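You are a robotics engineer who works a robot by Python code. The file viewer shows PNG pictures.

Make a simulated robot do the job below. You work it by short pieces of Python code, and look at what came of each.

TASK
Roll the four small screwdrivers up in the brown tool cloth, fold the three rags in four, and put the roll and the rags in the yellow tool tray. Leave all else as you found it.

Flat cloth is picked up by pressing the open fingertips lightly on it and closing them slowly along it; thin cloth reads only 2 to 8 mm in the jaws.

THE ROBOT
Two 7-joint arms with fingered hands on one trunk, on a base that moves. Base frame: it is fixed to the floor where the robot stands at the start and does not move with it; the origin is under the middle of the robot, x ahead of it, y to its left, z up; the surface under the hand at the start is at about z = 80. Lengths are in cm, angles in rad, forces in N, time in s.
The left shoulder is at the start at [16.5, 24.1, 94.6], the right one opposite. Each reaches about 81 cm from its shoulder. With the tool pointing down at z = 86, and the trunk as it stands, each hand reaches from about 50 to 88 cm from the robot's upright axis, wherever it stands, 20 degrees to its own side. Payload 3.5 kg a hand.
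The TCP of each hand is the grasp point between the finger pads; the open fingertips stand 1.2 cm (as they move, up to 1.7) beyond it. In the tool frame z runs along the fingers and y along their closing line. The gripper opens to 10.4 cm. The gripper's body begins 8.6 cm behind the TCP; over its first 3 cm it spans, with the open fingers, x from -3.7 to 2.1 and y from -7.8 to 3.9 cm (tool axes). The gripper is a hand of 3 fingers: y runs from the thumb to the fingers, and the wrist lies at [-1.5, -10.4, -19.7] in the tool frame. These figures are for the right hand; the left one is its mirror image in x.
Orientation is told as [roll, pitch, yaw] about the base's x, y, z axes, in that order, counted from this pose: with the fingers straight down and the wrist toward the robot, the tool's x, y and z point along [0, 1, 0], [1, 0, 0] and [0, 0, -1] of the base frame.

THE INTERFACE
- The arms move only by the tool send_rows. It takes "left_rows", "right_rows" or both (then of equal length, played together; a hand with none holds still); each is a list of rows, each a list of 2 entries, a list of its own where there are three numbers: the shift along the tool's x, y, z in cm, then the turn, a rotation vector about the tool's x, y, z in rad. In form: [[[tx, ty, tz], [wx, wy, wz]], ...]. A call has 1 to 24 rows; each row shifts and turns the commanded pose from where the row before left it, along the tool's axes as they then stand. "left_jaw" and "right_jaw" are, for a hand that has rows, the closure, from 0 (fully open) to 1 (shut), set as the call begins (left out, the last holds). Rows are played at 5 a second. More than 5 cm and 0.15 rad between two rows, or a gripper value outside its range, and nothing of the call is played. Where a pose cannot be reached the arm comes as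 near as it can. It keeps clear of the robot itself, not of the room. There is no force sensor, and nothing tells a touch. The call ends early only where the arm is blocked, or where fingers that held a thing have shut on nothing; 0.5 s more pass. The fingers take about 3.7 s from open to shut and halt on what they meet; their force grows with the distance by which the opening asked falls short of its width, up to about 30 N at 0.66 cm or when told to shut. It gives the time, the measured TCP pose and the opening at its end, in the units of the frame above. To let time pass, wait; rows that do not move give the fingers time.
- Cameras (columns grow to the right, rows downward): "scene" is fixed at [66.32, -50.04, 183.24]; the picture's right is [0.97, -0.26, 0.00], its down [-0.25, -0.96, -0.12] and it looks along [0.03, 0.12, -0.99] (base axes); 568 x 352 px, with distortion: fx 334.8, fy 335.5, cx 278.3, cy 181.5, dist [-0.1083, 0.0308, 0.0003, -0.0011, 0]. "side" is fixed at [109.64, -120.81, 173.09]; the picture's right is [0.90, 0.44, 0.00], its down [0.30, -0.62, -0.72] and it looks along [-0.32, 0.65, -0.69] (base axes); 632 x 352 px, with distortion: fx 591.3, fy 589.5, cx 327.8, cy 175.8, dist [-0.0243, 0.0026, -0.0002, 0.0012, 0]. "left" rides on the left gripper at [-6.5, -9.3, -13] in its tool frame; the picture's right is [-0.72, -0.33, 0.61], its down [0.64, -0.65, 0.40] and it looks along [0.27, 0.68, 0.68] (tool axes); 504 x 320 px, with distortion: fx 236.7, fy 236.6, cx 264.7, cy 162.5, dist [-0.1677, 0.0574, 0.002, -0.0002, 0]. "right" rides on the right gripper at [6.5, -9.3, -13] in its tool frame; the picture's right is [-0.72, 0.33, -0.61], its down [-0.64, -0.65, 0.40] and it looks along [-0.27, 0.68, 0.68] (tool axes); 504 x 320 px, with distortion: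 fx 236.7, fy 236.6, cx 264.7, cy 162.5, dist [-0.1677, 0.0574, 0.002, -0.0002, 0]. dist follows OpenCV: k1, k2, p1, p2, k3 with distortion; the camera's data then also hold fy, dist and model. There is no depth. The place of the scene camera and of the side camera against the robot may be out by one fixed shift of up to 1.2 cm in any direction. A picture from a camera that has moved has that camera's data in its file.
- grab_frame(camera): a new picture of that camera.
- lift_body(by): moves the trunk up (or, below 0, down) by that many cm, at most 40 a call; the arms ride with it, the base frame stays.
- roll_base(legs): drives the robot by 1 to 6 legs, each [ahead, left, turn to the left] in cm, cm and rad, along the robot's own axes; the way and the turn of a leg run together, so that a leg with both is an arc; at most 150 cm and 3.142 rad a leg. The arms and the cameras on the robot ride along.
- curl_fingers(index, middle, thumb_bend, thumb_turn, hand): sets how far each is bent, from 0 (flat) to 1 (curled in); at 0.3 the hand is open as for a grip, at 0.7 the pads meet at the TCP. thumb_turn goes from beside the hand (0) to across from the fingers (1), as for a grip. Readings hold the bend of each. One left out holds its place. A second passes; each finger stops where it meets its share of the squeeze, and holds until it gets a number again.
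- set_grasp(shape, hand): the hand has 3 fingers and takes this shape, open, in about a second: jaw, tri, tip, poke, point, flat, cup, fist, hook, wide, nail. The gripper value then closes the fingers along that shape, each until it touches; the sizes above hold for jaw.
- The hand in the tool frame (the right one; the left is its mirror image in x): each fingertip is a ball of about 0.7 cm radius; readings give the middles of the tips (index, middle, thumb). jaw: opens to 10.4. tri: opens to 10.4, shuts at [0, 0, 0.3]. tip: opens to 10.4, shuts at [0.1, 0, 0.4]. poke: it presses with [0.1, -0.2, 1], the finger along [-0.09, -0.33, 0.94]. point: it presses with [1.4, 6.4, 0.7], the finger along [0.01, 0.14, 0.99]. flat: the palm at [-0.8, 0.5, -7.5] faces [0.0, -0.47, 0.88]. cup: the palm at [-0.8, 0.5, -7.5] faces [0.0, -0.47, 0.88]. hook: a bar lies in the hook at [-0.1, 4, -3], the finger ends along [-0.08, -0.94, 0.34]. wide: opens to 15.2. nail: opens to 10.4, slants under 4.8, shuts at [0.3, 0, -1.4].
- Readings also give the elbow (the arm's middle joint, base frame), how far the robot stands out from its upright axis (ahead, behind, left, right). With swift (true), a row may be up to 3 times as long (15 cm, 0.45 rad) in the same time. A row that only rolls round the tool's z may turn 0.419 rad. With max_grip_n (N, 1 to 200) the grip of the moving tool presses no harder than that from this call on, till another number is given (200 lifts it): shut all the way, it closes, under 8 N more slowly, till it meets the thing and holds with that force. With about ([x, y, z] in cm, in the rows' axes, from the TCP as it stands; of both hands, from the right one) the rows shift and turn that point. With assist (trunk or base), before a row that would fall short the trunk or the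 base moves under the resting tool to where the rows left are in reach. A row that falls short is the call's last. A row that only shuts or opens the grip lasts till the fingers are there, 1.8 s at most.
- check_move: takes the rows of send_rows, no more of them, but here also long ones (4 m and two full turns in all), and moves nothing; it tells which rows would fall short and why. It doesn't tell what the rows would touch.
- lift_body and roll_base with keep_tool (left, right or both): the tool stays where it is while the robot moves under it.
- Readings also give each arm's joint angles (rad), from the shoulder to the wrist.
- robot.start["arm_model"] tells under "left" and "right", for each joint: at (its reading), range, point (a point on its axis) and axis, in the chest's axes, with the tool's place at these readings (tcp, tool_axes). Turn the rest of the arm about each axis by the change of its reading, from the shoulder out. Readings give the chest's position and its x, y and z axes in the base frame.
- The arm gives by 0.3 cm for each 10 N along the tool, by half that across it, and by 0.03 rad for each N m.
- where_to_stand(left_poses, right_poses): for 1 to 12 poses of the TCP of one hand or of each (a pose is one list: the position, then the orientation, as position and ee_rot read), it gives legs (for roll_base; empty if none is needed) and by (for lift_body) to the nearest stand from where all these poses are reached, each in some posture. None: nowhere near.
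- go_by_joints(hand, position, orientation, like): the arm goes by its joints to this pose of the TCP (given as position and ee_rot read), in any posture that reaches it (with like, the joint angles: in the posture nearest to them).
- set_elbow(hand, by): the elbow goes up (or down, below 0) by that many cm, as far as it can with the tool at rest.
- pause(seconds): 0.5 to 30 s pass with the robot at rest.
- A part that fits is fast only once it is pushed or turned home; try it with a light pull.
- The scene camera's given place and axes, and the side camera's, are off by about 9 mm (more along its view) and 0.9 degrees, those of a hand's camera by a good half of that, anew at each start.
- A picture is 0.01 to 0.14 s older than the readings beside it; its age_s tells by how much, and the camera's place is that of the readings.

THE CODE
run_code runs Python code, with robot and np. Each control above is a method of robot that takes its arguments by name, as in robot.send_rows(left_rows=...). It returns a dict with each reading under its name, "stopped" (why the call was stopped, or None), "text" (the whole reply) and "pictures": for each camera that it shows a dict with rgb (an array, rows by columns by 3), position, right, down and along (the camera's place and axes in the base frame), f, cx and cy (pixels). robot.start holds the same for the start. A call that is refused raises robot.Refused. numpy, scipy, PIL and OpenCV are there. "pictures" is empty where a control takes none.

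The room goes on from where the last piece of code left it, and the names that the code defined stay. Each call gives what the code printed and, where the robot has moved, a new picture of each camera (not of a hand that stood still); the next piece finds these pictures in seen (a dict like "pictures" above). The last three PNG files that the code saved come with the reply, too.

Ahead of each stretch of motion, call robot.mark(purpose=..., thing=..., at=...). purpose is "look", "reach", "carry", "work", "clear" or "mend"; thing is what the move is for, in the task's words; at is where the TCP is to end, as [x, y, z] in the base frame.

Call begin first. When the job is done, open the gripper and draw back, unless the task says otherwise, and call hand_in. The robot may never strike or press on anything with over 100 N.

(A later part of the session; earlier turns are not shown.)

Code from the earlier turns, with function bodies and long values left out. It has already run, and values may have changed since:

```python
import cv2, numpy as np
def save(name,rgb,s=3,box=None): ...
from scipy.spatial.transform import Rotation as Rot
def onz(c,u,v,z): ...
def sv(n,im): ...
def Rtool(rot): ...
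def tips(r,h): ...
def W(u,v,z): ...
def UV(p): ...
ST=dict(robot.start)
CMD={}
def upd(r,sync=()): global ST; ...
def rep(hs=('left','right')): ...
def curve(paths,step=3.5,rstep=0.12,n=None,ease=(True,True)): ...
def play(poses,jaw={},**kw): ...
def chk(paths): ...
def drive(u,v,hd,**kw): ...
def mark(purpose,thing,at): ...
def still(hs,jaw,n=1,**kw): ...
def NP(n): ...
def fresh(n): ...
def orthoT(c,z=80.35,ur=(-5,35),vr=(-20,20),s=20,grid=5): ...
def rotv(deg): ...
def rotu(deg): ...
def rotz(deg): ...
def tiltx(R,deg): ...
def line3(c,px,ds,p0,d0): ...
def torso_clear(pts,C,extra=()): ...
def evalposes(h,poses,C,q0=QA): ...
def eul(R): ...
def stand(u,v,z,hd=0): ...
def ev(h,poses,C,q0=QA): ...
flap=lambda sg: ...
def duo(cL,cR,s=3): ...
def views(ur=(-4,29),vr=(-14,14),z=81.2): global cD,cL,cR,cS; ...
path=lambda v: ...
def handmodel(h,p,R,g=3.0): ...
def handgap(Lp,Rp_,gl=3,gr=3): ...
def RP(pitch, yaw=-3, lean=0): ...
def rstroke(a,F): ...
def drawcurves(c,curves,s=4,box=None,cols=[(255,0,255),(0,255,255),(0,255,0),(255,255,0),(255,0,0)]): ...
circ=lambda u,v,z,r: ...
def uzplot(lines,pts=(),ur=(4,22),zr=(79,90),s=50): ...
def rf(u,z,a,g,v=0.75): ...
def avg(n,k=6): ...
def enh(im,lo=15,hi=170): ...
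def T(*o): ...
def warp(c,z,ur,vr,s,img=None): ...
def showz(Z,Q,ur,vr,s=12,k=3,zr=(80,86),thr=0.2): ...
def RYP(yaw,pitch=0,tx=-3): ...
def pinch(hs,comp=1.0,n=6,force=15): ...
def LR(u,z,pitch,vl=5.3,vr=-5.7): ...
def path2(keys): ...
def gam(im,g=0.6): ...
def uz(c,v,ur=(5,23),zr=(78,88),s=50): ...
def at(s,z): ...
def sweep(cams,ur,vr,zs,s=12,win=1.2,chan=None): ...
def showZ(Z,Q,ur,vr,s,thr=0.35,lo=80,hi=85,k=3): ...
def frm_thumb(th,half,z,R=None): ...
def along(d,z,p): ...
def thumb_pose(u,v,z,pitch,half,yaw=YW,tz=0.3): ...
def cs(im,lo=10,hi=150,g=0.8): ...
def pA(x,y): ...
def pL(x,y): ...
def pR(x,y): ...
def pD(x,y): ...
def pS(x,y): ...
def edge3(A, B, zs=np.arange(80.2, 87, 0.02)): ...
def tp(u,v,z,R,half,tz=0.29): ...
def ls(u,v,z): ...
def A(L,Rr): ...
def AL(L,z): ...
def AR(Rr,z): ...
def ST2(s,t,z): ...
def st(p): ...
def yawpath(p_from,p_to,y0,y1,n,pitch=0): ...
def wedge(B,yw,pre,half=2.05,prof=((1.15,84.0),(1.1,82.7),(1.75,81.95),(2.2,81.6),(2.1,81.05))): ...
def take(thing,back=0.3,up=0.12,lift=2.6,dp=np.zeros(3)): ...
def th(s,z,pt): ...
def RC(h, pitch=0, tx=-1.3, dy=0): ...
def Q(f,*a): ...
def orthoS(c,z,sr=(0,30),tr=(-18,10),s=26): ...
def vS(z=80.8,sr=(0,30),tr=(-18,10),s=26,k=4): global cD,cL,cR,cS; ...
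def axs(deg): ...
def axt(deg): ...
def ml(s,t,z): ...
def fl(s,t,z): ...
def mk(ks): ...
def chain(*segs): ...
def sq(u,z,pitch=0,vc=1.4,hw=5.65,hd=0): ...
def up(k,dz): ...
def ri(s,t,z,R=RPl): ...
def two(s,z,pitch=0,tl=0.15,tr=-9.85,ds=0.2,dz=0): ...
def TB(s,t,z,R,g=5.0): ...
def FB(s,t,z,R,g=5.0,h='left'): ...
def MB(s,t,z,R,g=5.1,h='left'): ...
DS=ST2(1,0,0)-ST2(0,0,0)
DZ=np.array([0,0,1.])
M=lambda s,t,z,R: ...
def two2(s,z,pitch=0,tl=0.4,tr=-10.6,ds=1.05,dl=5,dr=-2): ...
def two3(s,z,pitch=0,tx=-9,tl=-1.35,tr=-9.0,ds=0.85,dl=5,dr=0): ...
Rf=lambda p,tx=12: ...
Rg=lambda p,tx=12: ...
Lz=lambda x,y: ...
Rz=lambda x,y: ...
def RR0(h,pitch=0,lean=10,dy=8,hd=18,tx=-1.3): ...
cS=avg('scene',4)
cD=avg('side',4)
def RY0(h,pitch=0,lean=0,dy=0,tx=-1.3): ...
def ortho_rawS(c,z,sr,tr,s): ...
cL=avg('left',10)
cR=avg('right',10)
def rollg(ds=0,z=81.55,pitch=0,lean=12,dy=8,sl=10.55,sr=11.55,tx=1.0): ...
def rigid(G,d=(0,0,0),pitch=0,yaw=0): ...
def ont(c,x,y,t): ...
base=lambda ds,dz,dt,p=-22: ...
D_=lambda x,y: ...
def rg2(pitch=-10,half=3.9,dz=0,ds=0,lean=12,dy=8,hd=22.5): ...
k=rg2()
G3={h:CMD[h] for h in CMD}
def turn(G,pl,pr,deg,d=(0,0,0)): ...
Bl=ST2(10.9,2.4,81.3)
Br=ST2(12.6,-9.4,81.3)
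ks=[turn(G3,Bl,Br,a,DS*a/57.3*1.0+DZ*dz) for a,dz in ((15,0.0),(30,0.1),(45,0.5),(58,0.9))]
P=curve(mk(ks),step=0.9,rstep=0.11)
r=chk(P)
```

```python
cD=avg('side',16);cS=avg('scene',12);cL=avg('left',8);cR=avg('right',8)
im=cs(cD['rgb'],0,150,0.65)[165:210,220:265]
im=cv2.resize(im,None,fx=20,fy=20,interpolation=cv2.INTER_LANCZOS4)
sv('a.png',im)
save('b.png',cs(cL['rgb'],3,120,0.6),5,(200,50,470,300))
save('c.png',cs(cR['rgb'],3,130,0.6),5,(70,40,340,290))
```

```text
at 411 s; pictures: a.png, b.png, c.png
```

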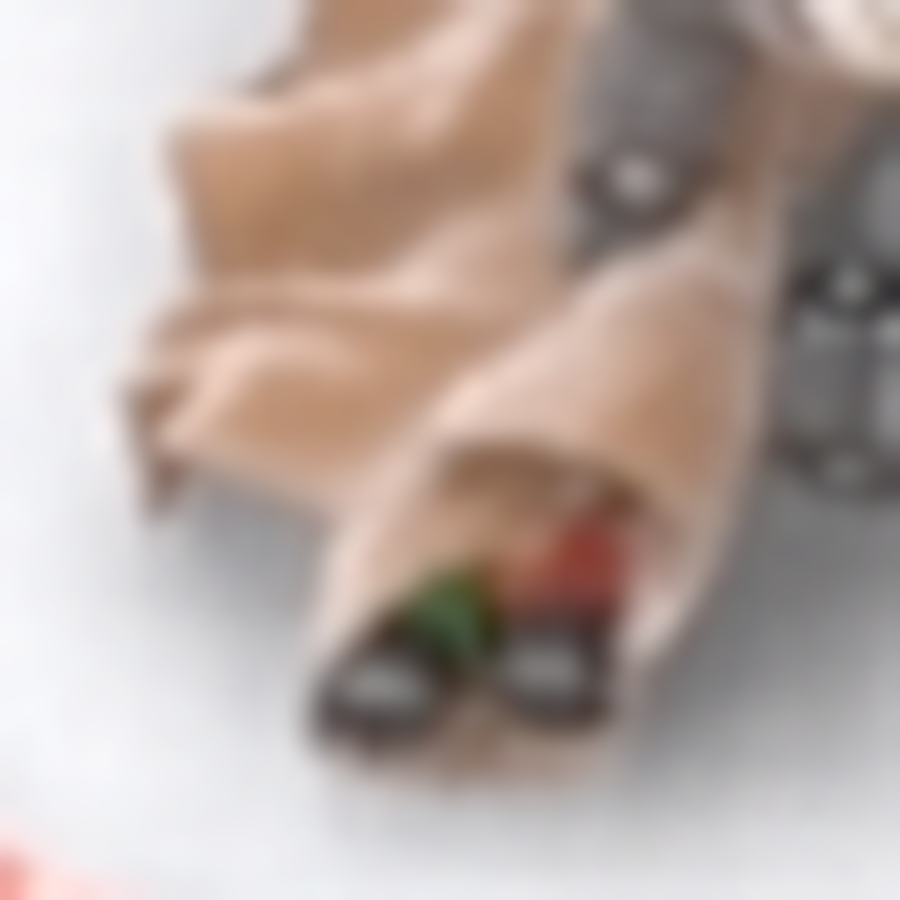

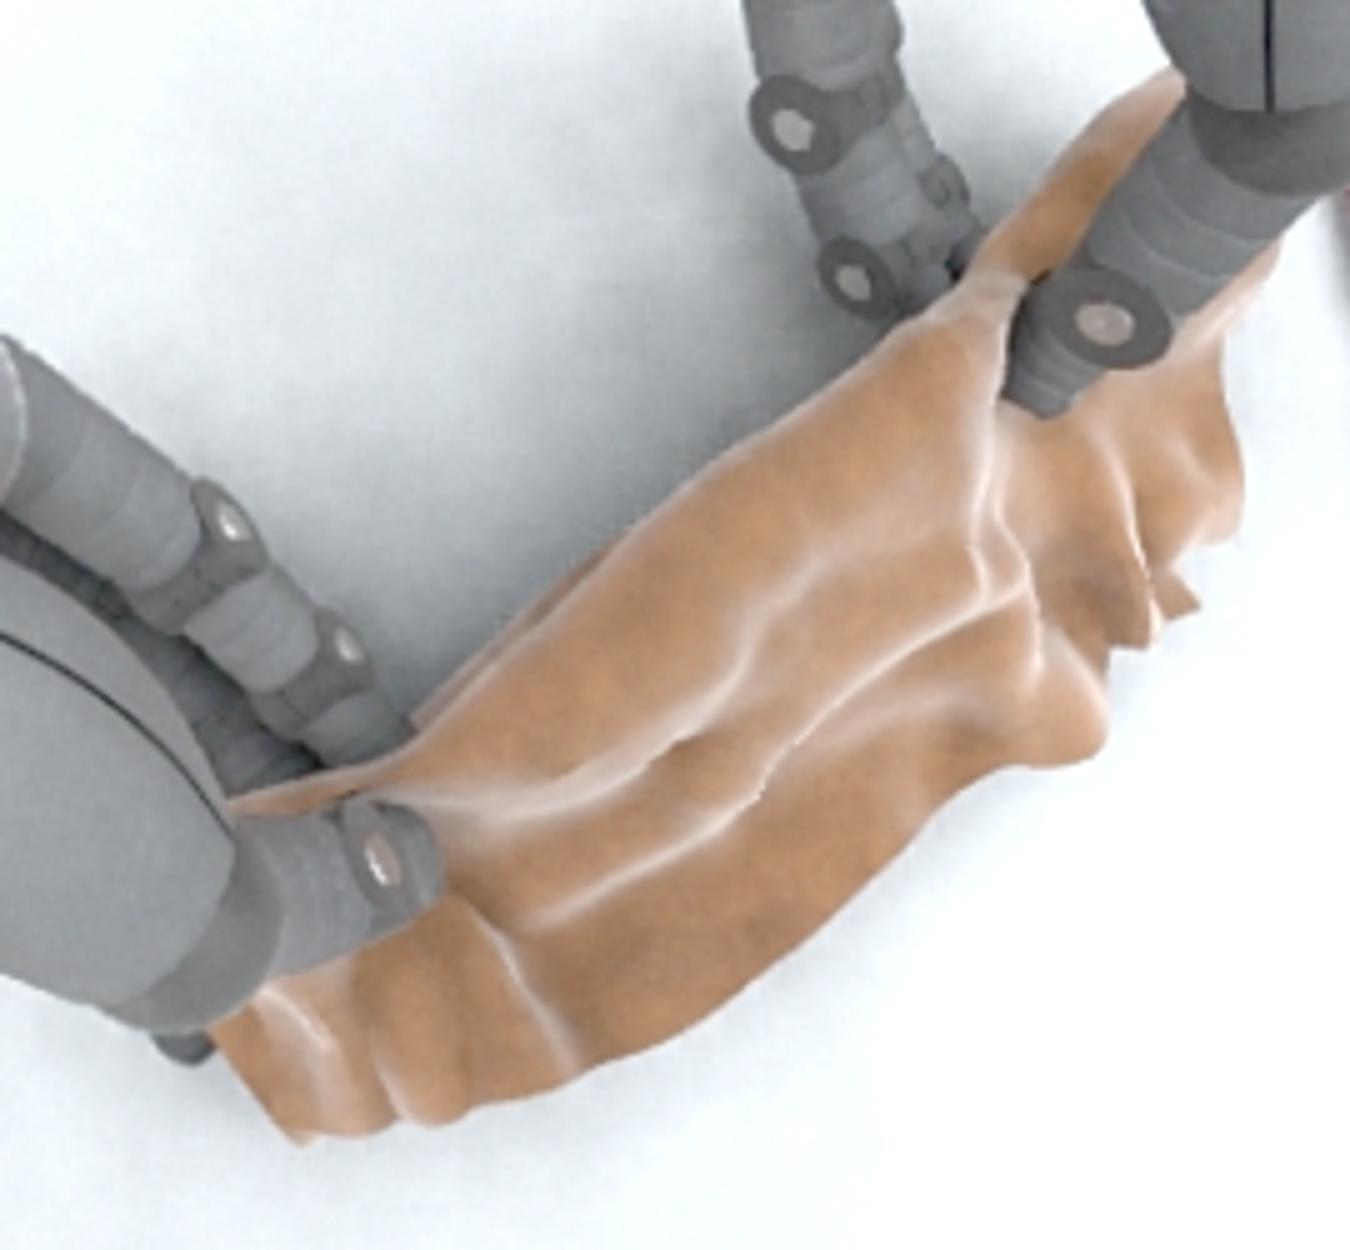

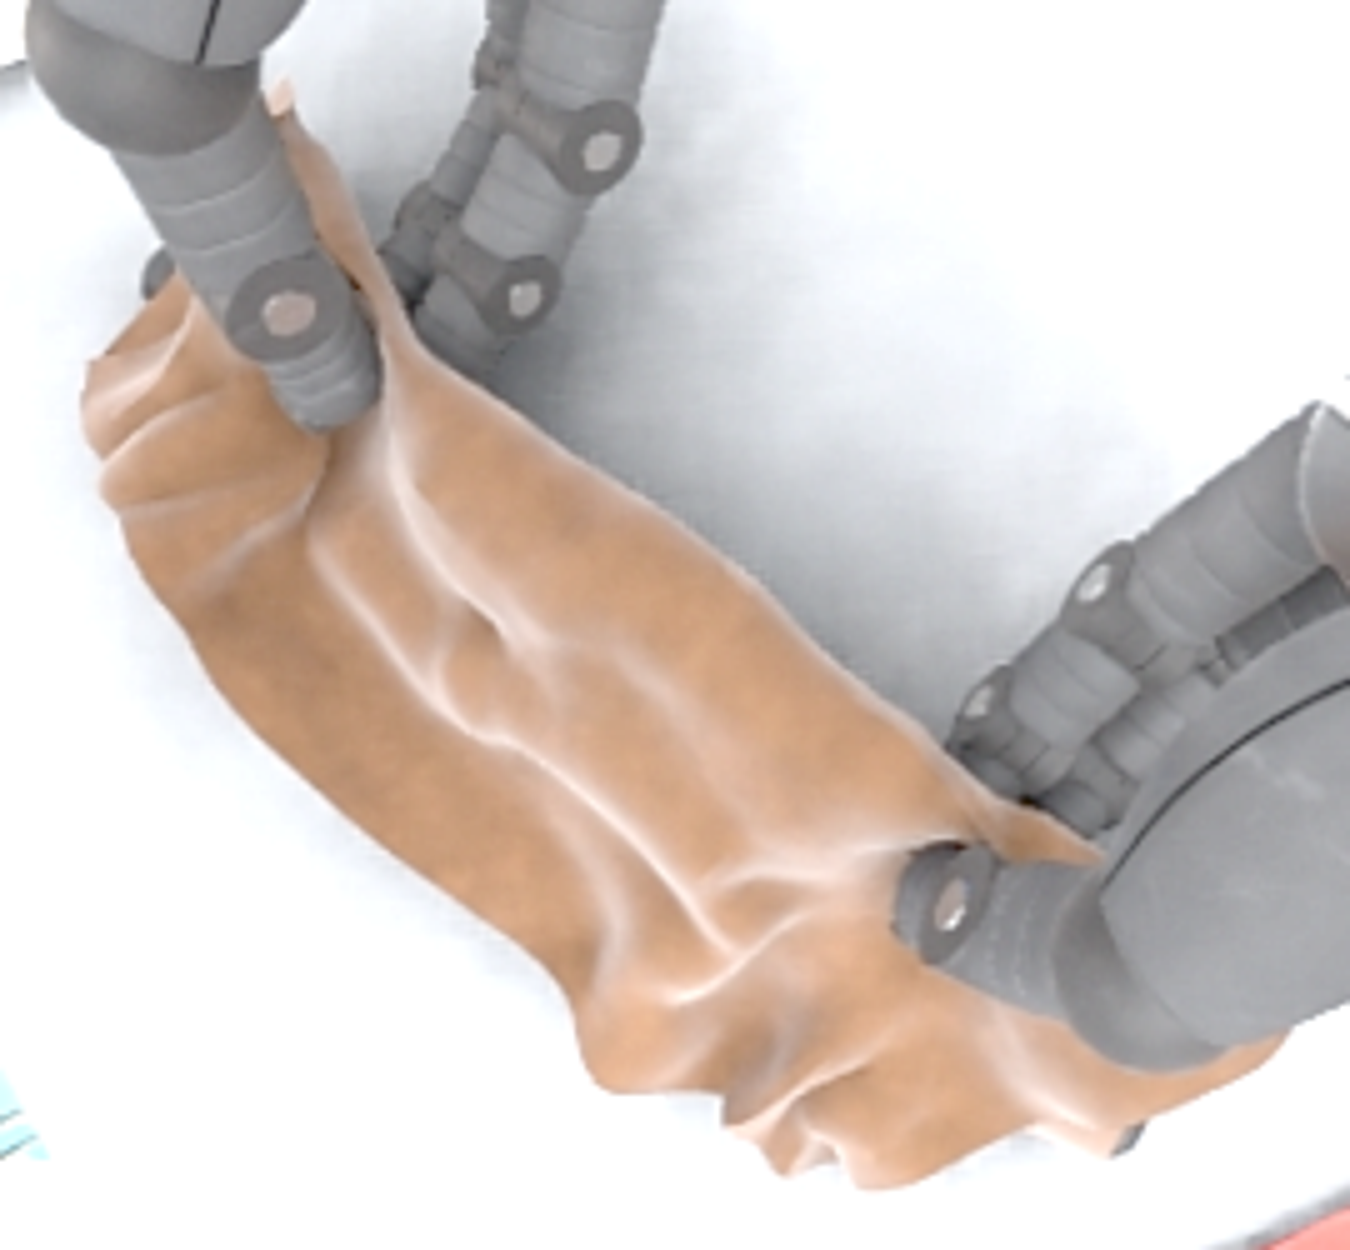

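```python
G4={h:CMD[h] for h in CMD}
def thumbpose(G,half,dp,d):
    a=G['left'][0]-G['right'][0];a/=np.linalg.norm(a);Rr_=Rot.from_rotvec(a*np.radians(dp)).as_matrix();out={}
    for h in G:
        tb=G[h][0]+G[h][1]@np.array([0,-1.0,0.15]);R=Rr_@G[h][1];out[h]=(tb+np.array(d)-R@np.array([0,-half,0.25]),R)
    return out
P1=curve(mk([thumbpose(G4,1.0,0,DS*0.9-DZ*0.2),thumbpose(G4,1.0,0,DS*1.6-DZ*0.55)]),step=0.6)
ks=[thumbpose(G4,hf,dp,DS*ds-DZ*dz) for hf,dp,ds,dz in ((1.15,-5,1.7,0.55),(1.45,-12,1.8,0.55),(1.75,-18,1.9,0.55),(2.05,-23,2.0,0.55),(2.3,-26,2.1,0.55),(2.55,-28,2.15,0.4),(2.6,-32,2.2,0.0))]
for kk,hf in zip(ks,(1.15,1.45,1.75,2.05,2.3,2.55,2.6)): print([st(kk['left'][0]+kk['left'][1]@np.array(t)).round(1).tolist() for t in ((1.08,hf,0.35),(0,-hf,0.25))])
CM=dict(CMD);CMD.update(ks[-1]);P3=curve(mk([thumbpose(G4,2.6,-40,DS*2.3+DZ*2),thumbpose(G4,2.6,-48,DS*1.0+DZ*5.5)]),step=1.8,ease=(False,True));CMD.update(CM)
PP={h:[kk[h] for kk in ks]+P3[h] for h in G4}
r=chk({h:P1[h]+PP[h] for h in PP})
if 'every row' in r['text']:
    mark('work','the roll',P1['right'][-1][0]);play(P1)
    mark('clear','the roll',PP['right'][-1][0]);play(PP,{'left':0.64,'right':0.64})
    rep()
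    vS(82,(-2,24),(-20,10))
    save('c.png',cs(cD['rgb'],20,190,0.8),11,(180,110,310,215))
```

```text
[[14.6, 3.3, 81.4], [13.1, 2.4, 83.2]]
[[15.4, 3.3, 81.3], [13.2, 2.4, 83.2]]
[[16.2, 3.3, 81.2], [13.3, 2.4, 83.2]]
[[17.1, 3.3, 81.3], [13.4, 2.4, 83.2]]
[[17.7, 3.3, 81.3], [13.5, 2.4, 83.2]]
[[18.3, 3.3, 81.5], [13.5, 2.4, 83.4]]
[[18.6, 3.4, 82.2], [13.6, 2.4, 83.8]]
right hand would fall short: row 2, 3, 4 (row 2: the arm is stretched; short by 0.5 cm and 0.0 rad; another posture of the arm reaches the last pose; with assist the robot looks for a place from which the rows are in reach)
left fingertips at the last pose, as now bent (base frame): [[51.4, -31.1, 89.4], [51.3, -29.4, 89.1], [49.8, -30.9, 89.3]]
right fingertips at the last pose, as now bent (base frame): [[53.8, -41.1, 89.6], [54.7, -42.4, 89.3], [52.7, -42.1, 89.5]]
at 411 s; pictures: scene, side
```

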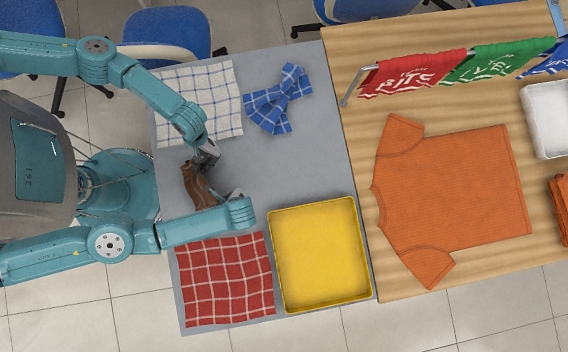

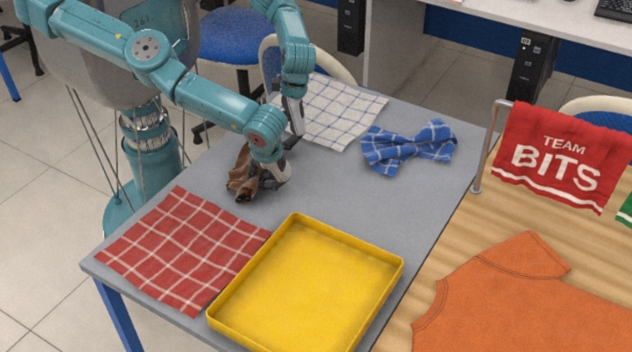

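```python
P1=curve(mk([thumbpose(G4,1.0,-4,DS*0.8-DZ*0.2),thumbpose(G4,1.0,-9,DS*1.5-DZ*0.6)]),step=0.6)
ks=[thumbpose(G4,hf,dp,DS*ds-DZ*dz) for hf,dp,ds,dz in ((1.15,-12,1.6,0.6),(1.45,-16,1.7,0.6),(1.75,-20,1.8,0.6),(2.05,-24,1.9,0.6),(2.3,-27,2.0,0.6),(2.55,-29,2.05,0.45),(2.6,-33,2.1,0.0))]
CM=dict(CMD);CMD.update(ks[-1]);P3=curve(mk([thumbpose(G4,2.6,-40,DS*2.0+DZ*2),thumbpose(G4,2.6,-48,DS*0.0+DZ*5.5)]),step=1.8,ease=(False,True));CMD.update(CM)
PP={h:[kk[h] for kk in ks]+P3[h] for h in G4}
r=chk({h:P1[h]+PP[h] for h in PP})
if 'every row' in r['text']:
    mark('work','the roll',P1['right'][-1][0]);play(P1)
    mark('clear','the roll',PP['right'][-1][0]);play(PP,{'left':0.64,'right':0.64})
    rep()
    vS(82,(-2,24),(-20,10))
    save('c.png',cs(cD['rgb'],20,190,0.8),11,(180,110,310,215))
```

```text
every row is in reach
left fingertips at the last pose, as now bent (base frame): [[50.4, -31.3, 89.4], [50.3, -29.6, 89.1], [48.8, -31.1, 89.4]]
right fingertips at the last pose, as now bent (base frame): [[52.8, -41.3, 89.5], [53.7, -42.5, 89.2], [51.7, -42.3, 89.5]]
t 415.4 stopped: None base [-3.57, -19.63, -0.088] chest [2.11, -20.35, 117.14]
  left uvz [12.87  5.9  89.57] err [-0.02 -0.04 -0.03] rot err 0.003 w 3.51 elbow [34.9, 0.6, 107.6] q [ 1.41  0.09 -1.5   1.59  0.55 -1.55  1.79]
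     tips [[15.54, 5.94, 89.42], [15.02, 7.48, 89.03], [10.28, 5.19, 89.22]] tool [[-0.57, 2.59, 0.39], [1.09, 2.46, 0.43], [0.02, -2.7, 0.23]] bend [0.56, 0.56, 0.57, 1.0]
  right uvz [16.72 -4.96 89.66] err [-0.8  -0.14  0.09] rot err 0.059 w 3.83 elbow [19.4, -65.4, 103.6] q [ 1.05  0.76 -0.89  1.66  1.16 -0.99  0.21]
     tips [[18.69, -3.08, 89.6], [19.49, -4.53, 89.43], [14.39, -6.19, 89.11]] tool [[0.56, 2.63, 0.44], [-1.1, 2.58, 0.28], [0.04, -2.68, 0.3]] bend [0.56, 0.56, 0.55, 1.0]
at 415 s; pictures: scene, right, left, side, a.png, b.png, c.png
```

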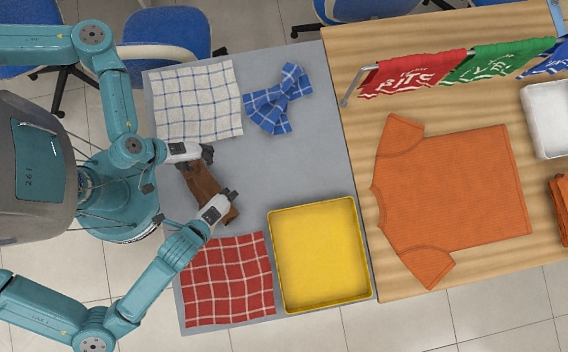

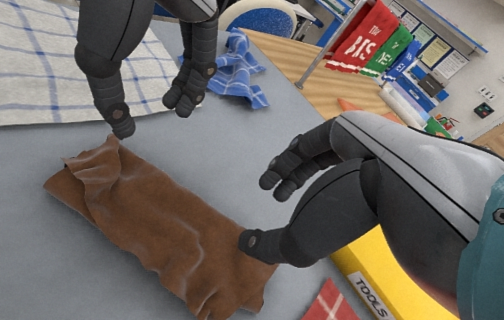

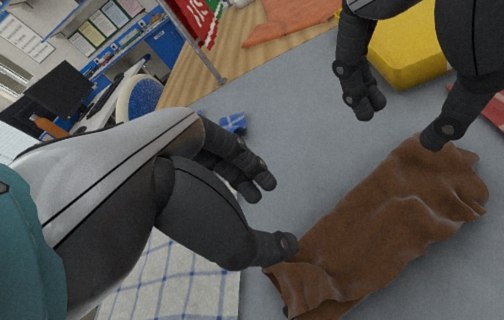

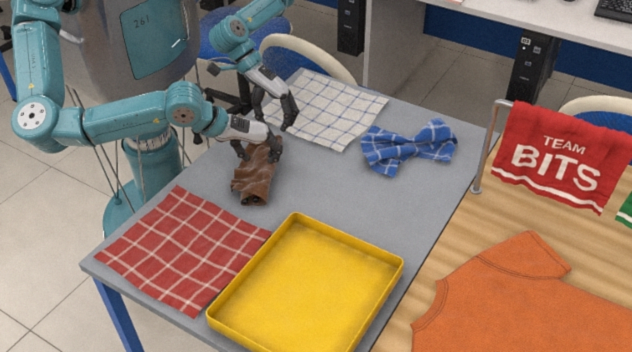

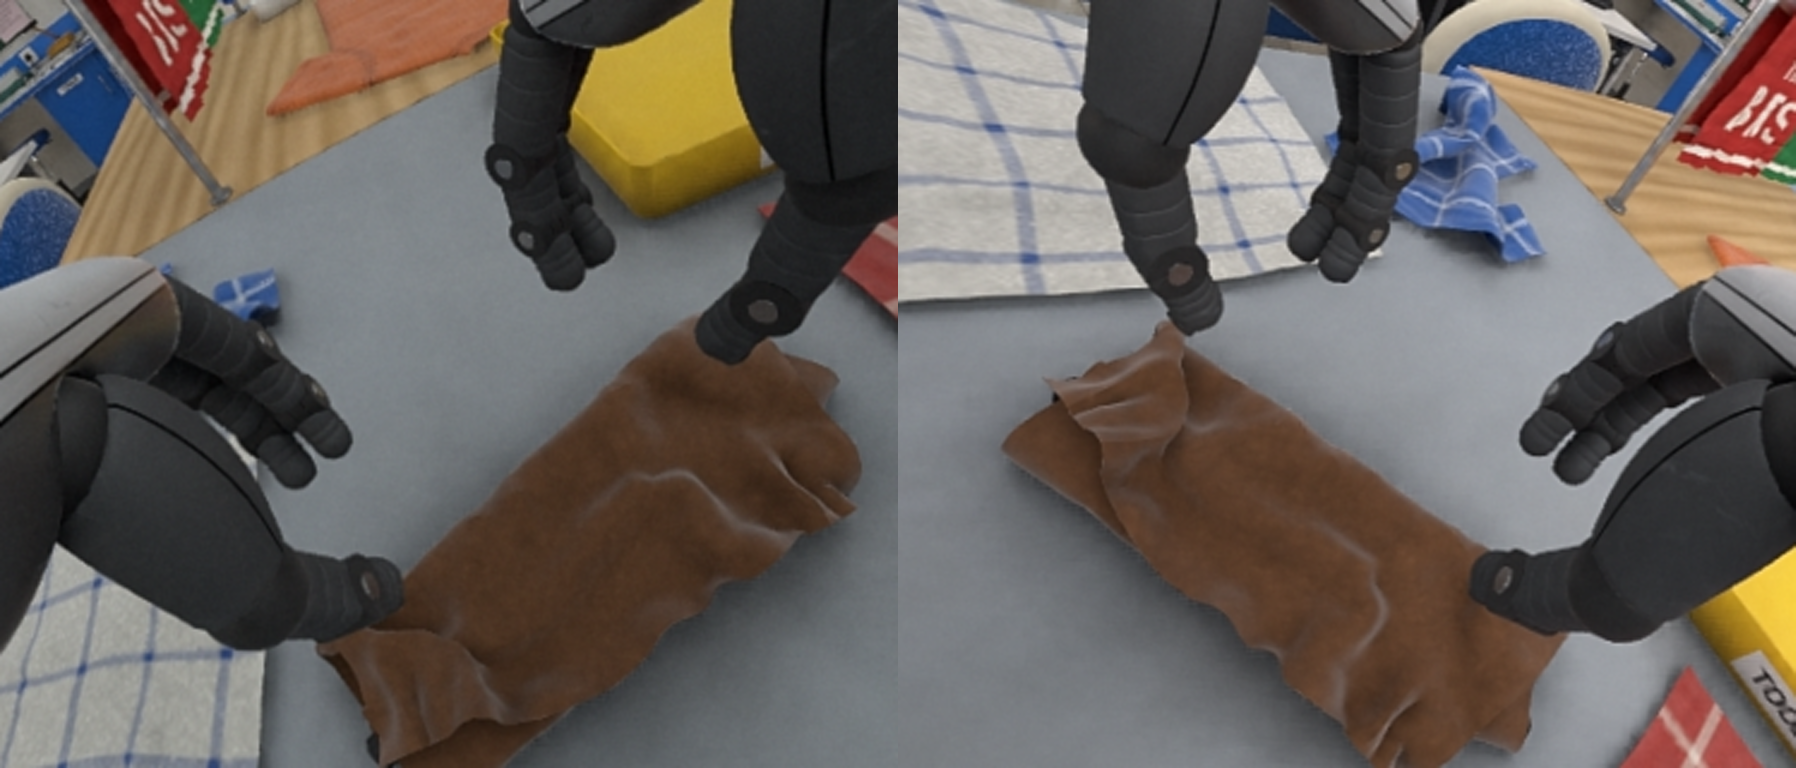

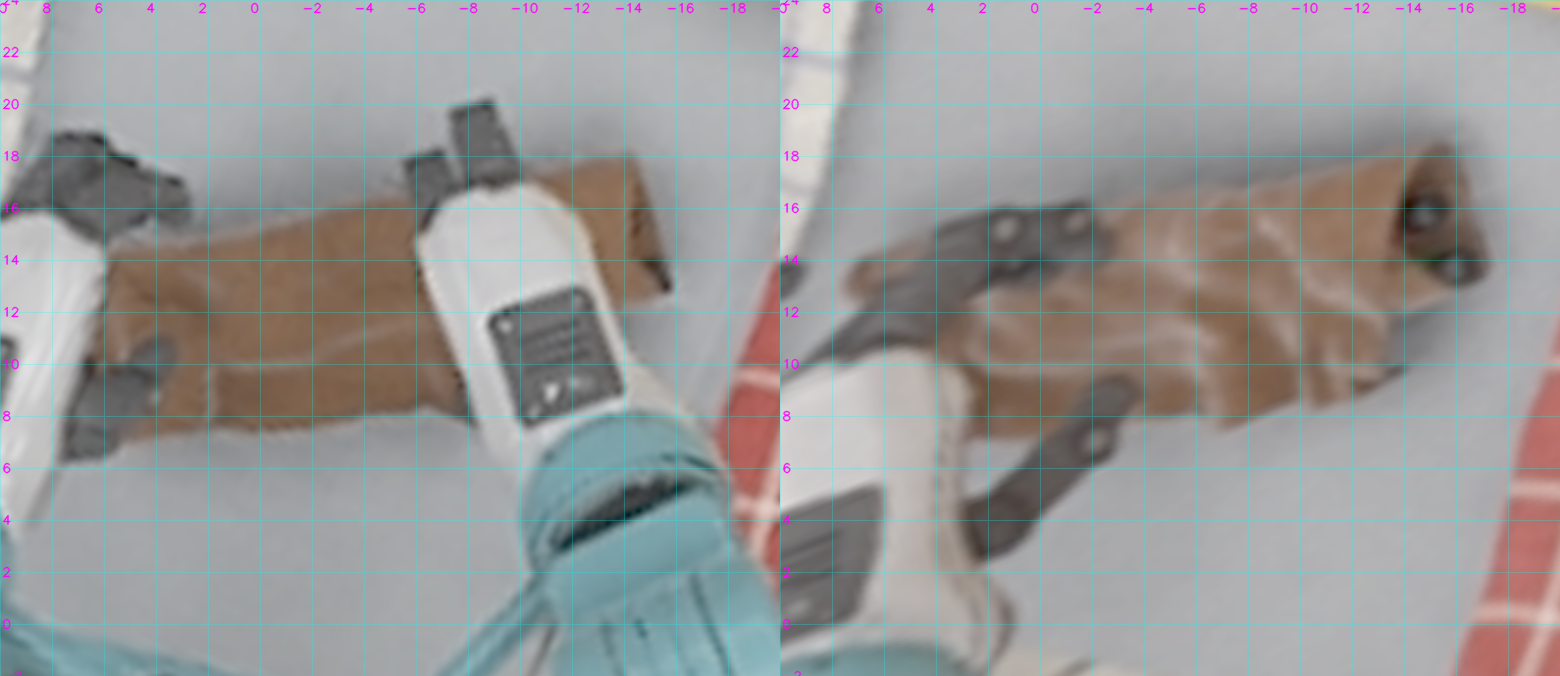

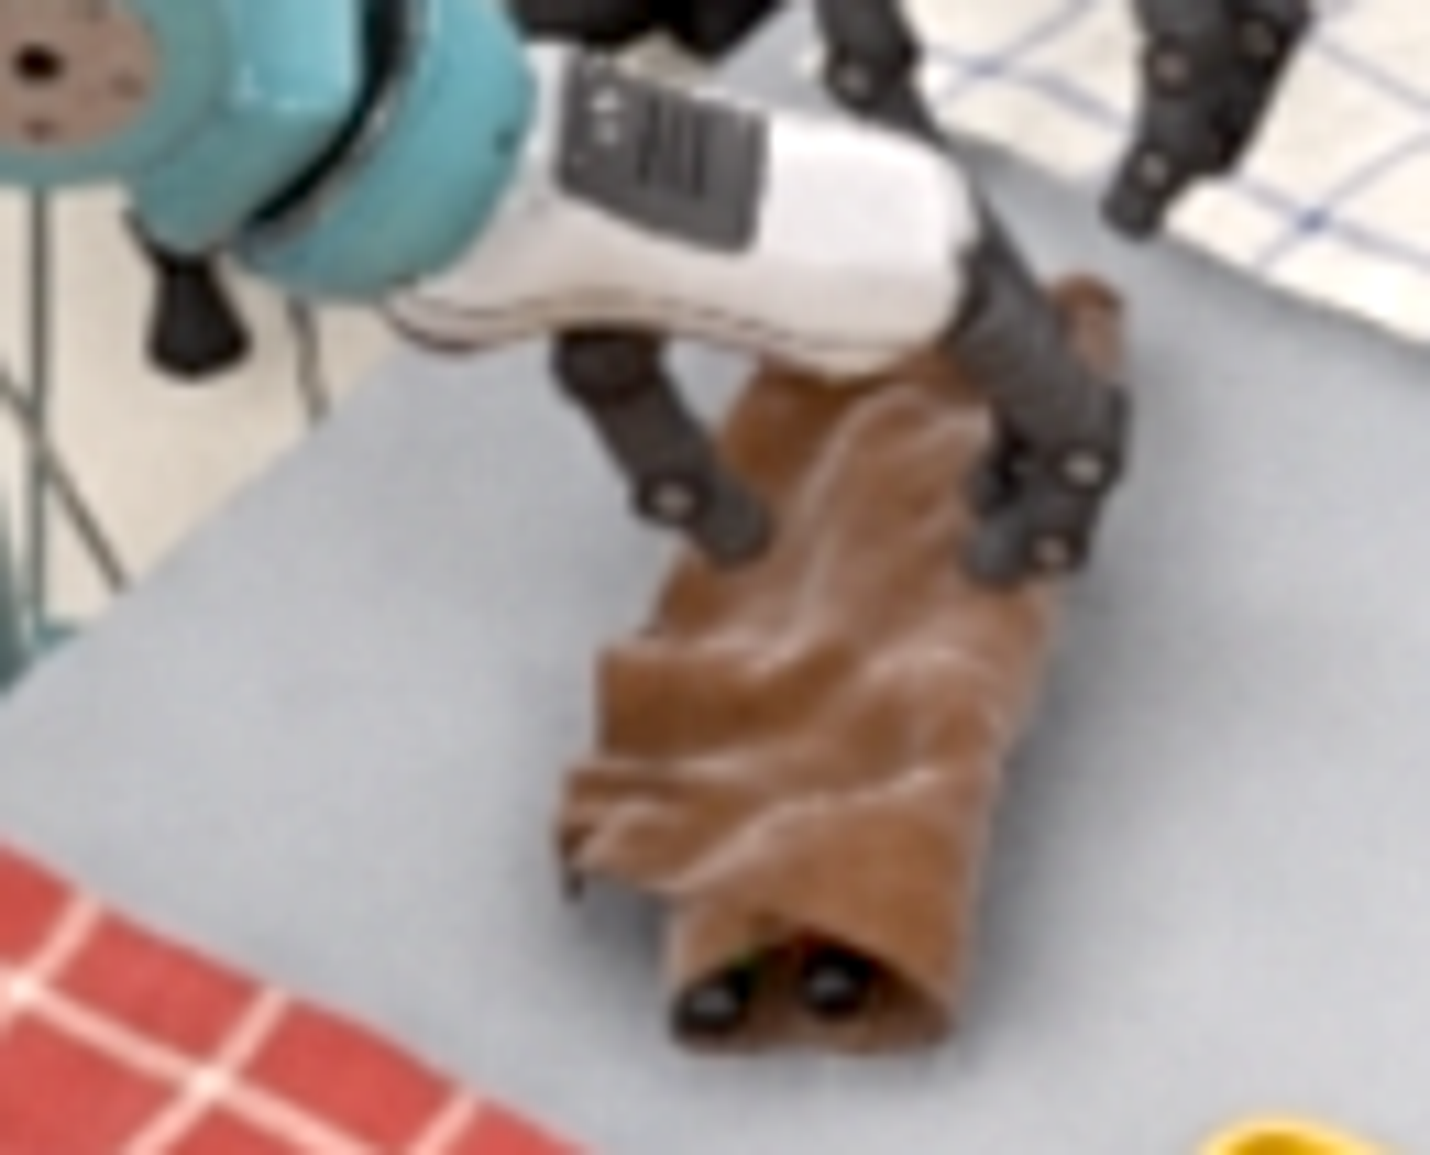

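```python
cS=avg('scene',8);cD=avg('side',8);cL=avg('left',3);cR=avg('right',3)
sv('a.png',np.hstack([orthoT(c,80.4,(-6,32),(10,45),24,2) for c in (cS,cD)]))
sv('b.png',np.hstack([orthoT(c,80.4,(-6,32),(10,45),24,2) for c in (cL,cR)]))
```

```text
at 415 s; pictures: a.png, b.png
```

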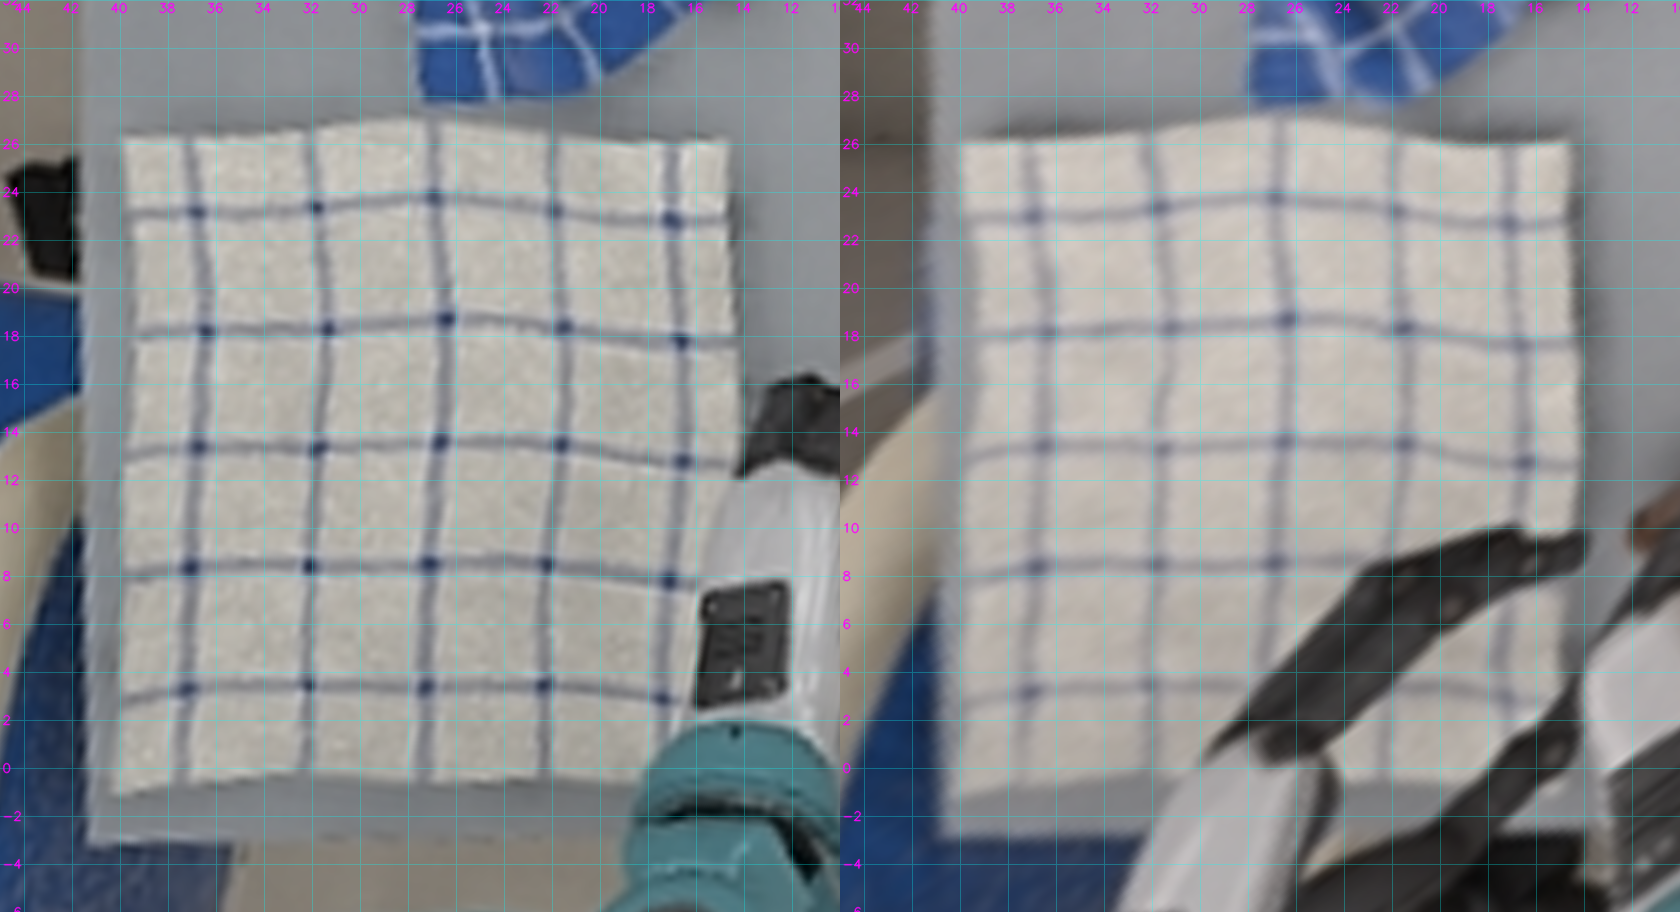

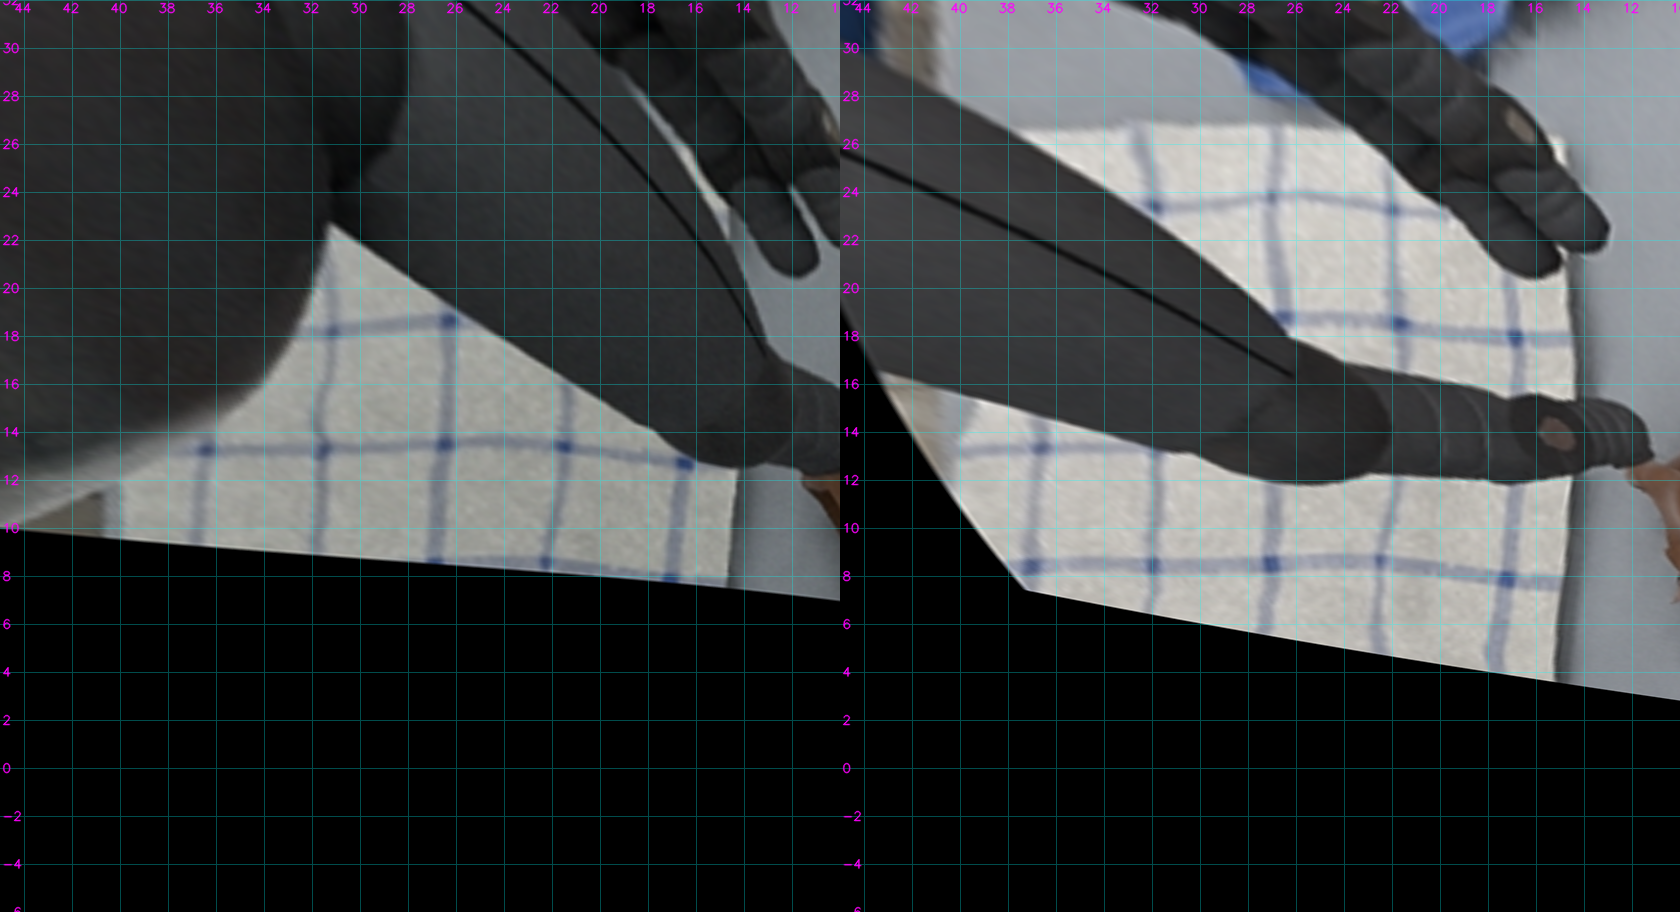

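```python
def pair(u,z,pitch=0,vl=36.6,vr=17.6,du=-0.1,hd=0):
    c=W(u,(vl+vr)/2,z);Rz_=rotz(hd)
    return {'left':(c+Rz_@(W(u,vl,z)-c),Rz_@RY0('left',pitch)),'right':(c+Rz_@(W(u+du,vr,z)-c),Rz_@RY0('right',pitch))}
k=pair(12.9,81.08);print(handgap(k['left'],k['right'],2.7,2.7))
km={'left':(W(13,25,88.3),RR0('left',0,5,3,8)),'right':(W(15,7.5,88.3),RR0('right',0,5,3,8))}
P=chain((mk([km,up(k,3.3)]),dict(step=3.5,ease=(True,False))),(mk([up(k,1),k]),dict(step=1.0,ease=(False,True))))
print(len(P['left']),[handgap(a,b,2.7,2.7)[0] for a,b in zip(P['left'],P['right'])])
r=chk(P)
```

```text
(0.8, 13, 13)
15 [2.0, 2.3, 2.6, 2.8, 2.8, 2.8, 2.6, 2.2, 1.6, 0.8, 0.8, 0.8, 0.8, 0.8, 0.8]
every row is in reach
left fingertips at the last pose, as now bent (base frame): [[55.1, -1.1, 80.7], [55.1, 0.6, 80.7], [49.8, 0.0, 80.7]]
right fingertips at the last pose, as now bent (base frame): [[53.0, -18.8, 81.3], [52.9, -20.5, 81.4], [47.7, -18.9, 81.0]]
at 415 s; pictures: scene, side
```

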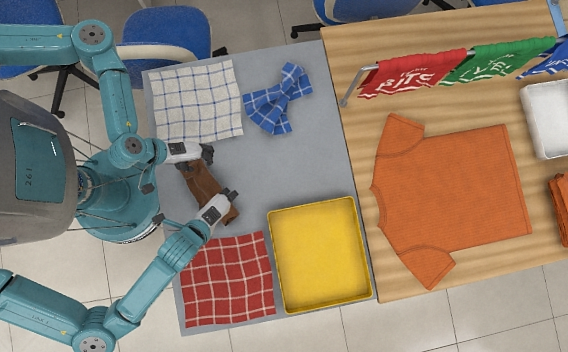

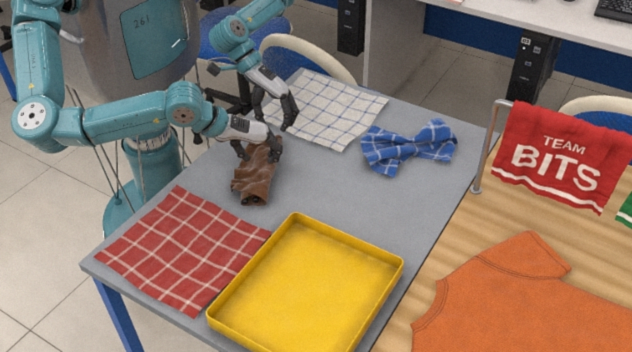

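```python
print(ST['text'][:900])
r=robot.check_move(right_rows=[[[0,0,0],[0,0,0]]],left_rows=[[[0,0,0],[0,0,0]]]);print(r['text'])
print(tips(ST,'right'),tips(ST,'left'))
print([CMD['right'][0]+CMD['right'][1]@np.array(t) for t in ST['right_fingertips']])
```

```text
time: 415.4
left_position: [49.65, -30.79, 89.57]
left_ee_rot: [-0.206, -0.044, 0.166]
left_grip_width: 3.51
left_shape: jaw
left_bend: [0.56, 0.56, 0.57, 1.0]
left_fingertips: [[-0.57, 2.59, 0.39], [1.09, 2.46, 0.43], [0.02, -2.7, 0.23]]
left_joint angles: [1.412, 0.087, -1.496, 1.59, 0.545, -1.553, 1.791]
left_elbow: [34.9, 0.6, 107.6]
right_position: [52.5, -41.95, 89.66]
right_ee_rot: [0.201, -0.1, 0.435]
right_grip_width: 3.83
right_shape: jaw
right_bend: [0.56, 0.56, 0.55, 1.0]
right_fingertips: [[0.56, 2.63, 0.44], [-1.1, 2.58, 0.28], [0.04, -2.68, 0.3]]
right_joint angles: [1.047, 0.764, -0.894, 1.662, 1.164, -0.995, 0.209]
right_elbow: [19.4, -65.4, 103.6]
left joints allow a turn about the tool's z of: [1.222, -1.222]
right joints allow a turn about the tool's z of: [2.793, -1.571]
trunk travel left (down, up): [-26.5, 48.9]
robot x, y, heading: [-3.57, -19.63, -0.088]
stands o
every row is in reach
left fingertips at the last pose, as now bent (base frame): [[52.4, -31.0, 89.4], [52.0, -29.4, 89.1], [47.1, -31.3, 89.2]]
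right fingertips at the last pose, as now bent (base frame): [[54.6, -40.3, 89.7], [55.4, -41.8, 89.4], [50.1, -43.0, 89.1]]
[[ 54.63 -40.26  89.6 ]
 [ 55.3  -41.77  89.43]
 [ 50.07 -42.97  89.11]] [[ 52.32 -30.99  89.42]
 [ 51.94 -29.41  89.03]
 [ 47.   -31.26  89.22]]
[array([ 55.43, -40.12,  89.36]), array([ 56.09, -41.64,  89.18]), array([ 50.84, -42.85,  89.18])]
at 415 s; pictures: scene, side
```

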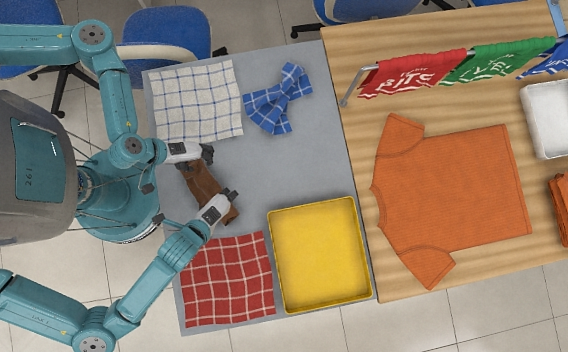

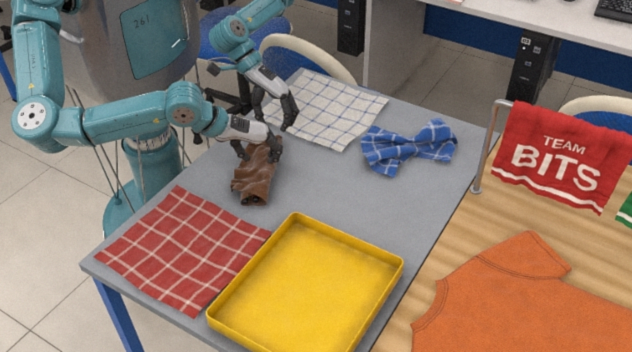

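```python
upd({},('right',));CMD['right']=(CMD['right'][0]+[0.05,-0.03,0.02],CMD['right'][1])
_play=play
def play(poses,jaw={},**kw):
    r=_play(poses,jaw,**kw)
    for h in poses:
        e=np.array(ST[h+'_position'])-CMD[h][0];a=Rot.from_matrix(Rtool(ST[h+'_ee_rot'])@CMD[h][1].T).magnitude()
        if np.linalg.norm(e)>0.45 or a>0.025: print('WARN',h,e.round(2),round(a,3),[l for l in r['text'].split('\n') if 'short' in l])
    return r
P=chain((mk([km,up(k,3.3)]),dict(step=3.5,ease=(True,False))),(mk([up(k,1),k]),dict(step=1.0,ease=(False,True))))
r=chk(P)
if 'every row' in r['text']:
    mark('reach','white rag',k['right'][0])
    play(P)
    for h in k: print([UV(t).round(2) for t in tips(ST,h)],ST[h+'_fingertips'])
    pinch(('left','right'),0,7,12)
    for h in k: print(ST[h+'_grip_width'],[UV(t).round(2) for t in tips(ST,h)],ST[h+'_fingertips'])
    mark('work','white rag',pair(12.9,84)['right'][0])
    play(curve(mk([pair(13.0,84)]),step=1.0))
    for h in k: print(ST[h+'_grip_width'],ST[h+'_fingertips'])
    views((-6,32),(10,45),80.5)
```

```text
every row is in reach
left fingertips at the last pose, as now bent (base frame): [[55.1, -1.1, 80.7], [55.1, 0.6, 80.7], [49.8, 0.0, 80.7]]
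right fingertips at the last pose, as now bent (base frame): [[53.3, -18.8, 80.7], [53.1, -20.5, 80.8], [48.0, -18.9, 80.7]]
[array([15.5 , 36.01, 80.93]), array([15.38, 37.67, 80.89]), array([10.21, 36.6 , 80.99])] [[-0.57, 2.59, 0.39], [1.09, 2.46, 0.43], [0.02, -2.7, 0.23]]
[array([15.37, 18.19, 80.98]), array([15.32, 16.53, 81.13]), array([10.06, 17.66, 81.  ])] [[0.56, 2.63, 0.44], [-1.1, 2.58, 0.28], [0.04, -2.68, 0.3]]
0.0 [array([13.03, 35.99, 81.06]), array([13.26, 37.52, 80.88]), array([12.37, 36.52, 80.94])] [[-0.59, 0.1, 0.22], [0.94, 0.32, 0.41], [-0.06, -0.57, 0.33]]
0.0 [array([12.74, 18.39, 80.98]), array([12.64, 16.55, 81.02]), array([12.39, 17.54, 81.  ])] [[0.66, 0.01, 0.35], [-1.18, -0.1, 0.3], [-0.19, -0.34, 0.32]]
0.0 [[-0.59, 0.1, 0.22], [0.98, 0.38, 0.41], [-0.06, -0.57, 0.33]]
0.0 [[0.57, 0.36, 0.4], [-1.09, 0.27, 0.29], [-0.07, -0.45, 0.3]]
at 425 s; pictures: scene, right, left, side, a.png, b.png
```

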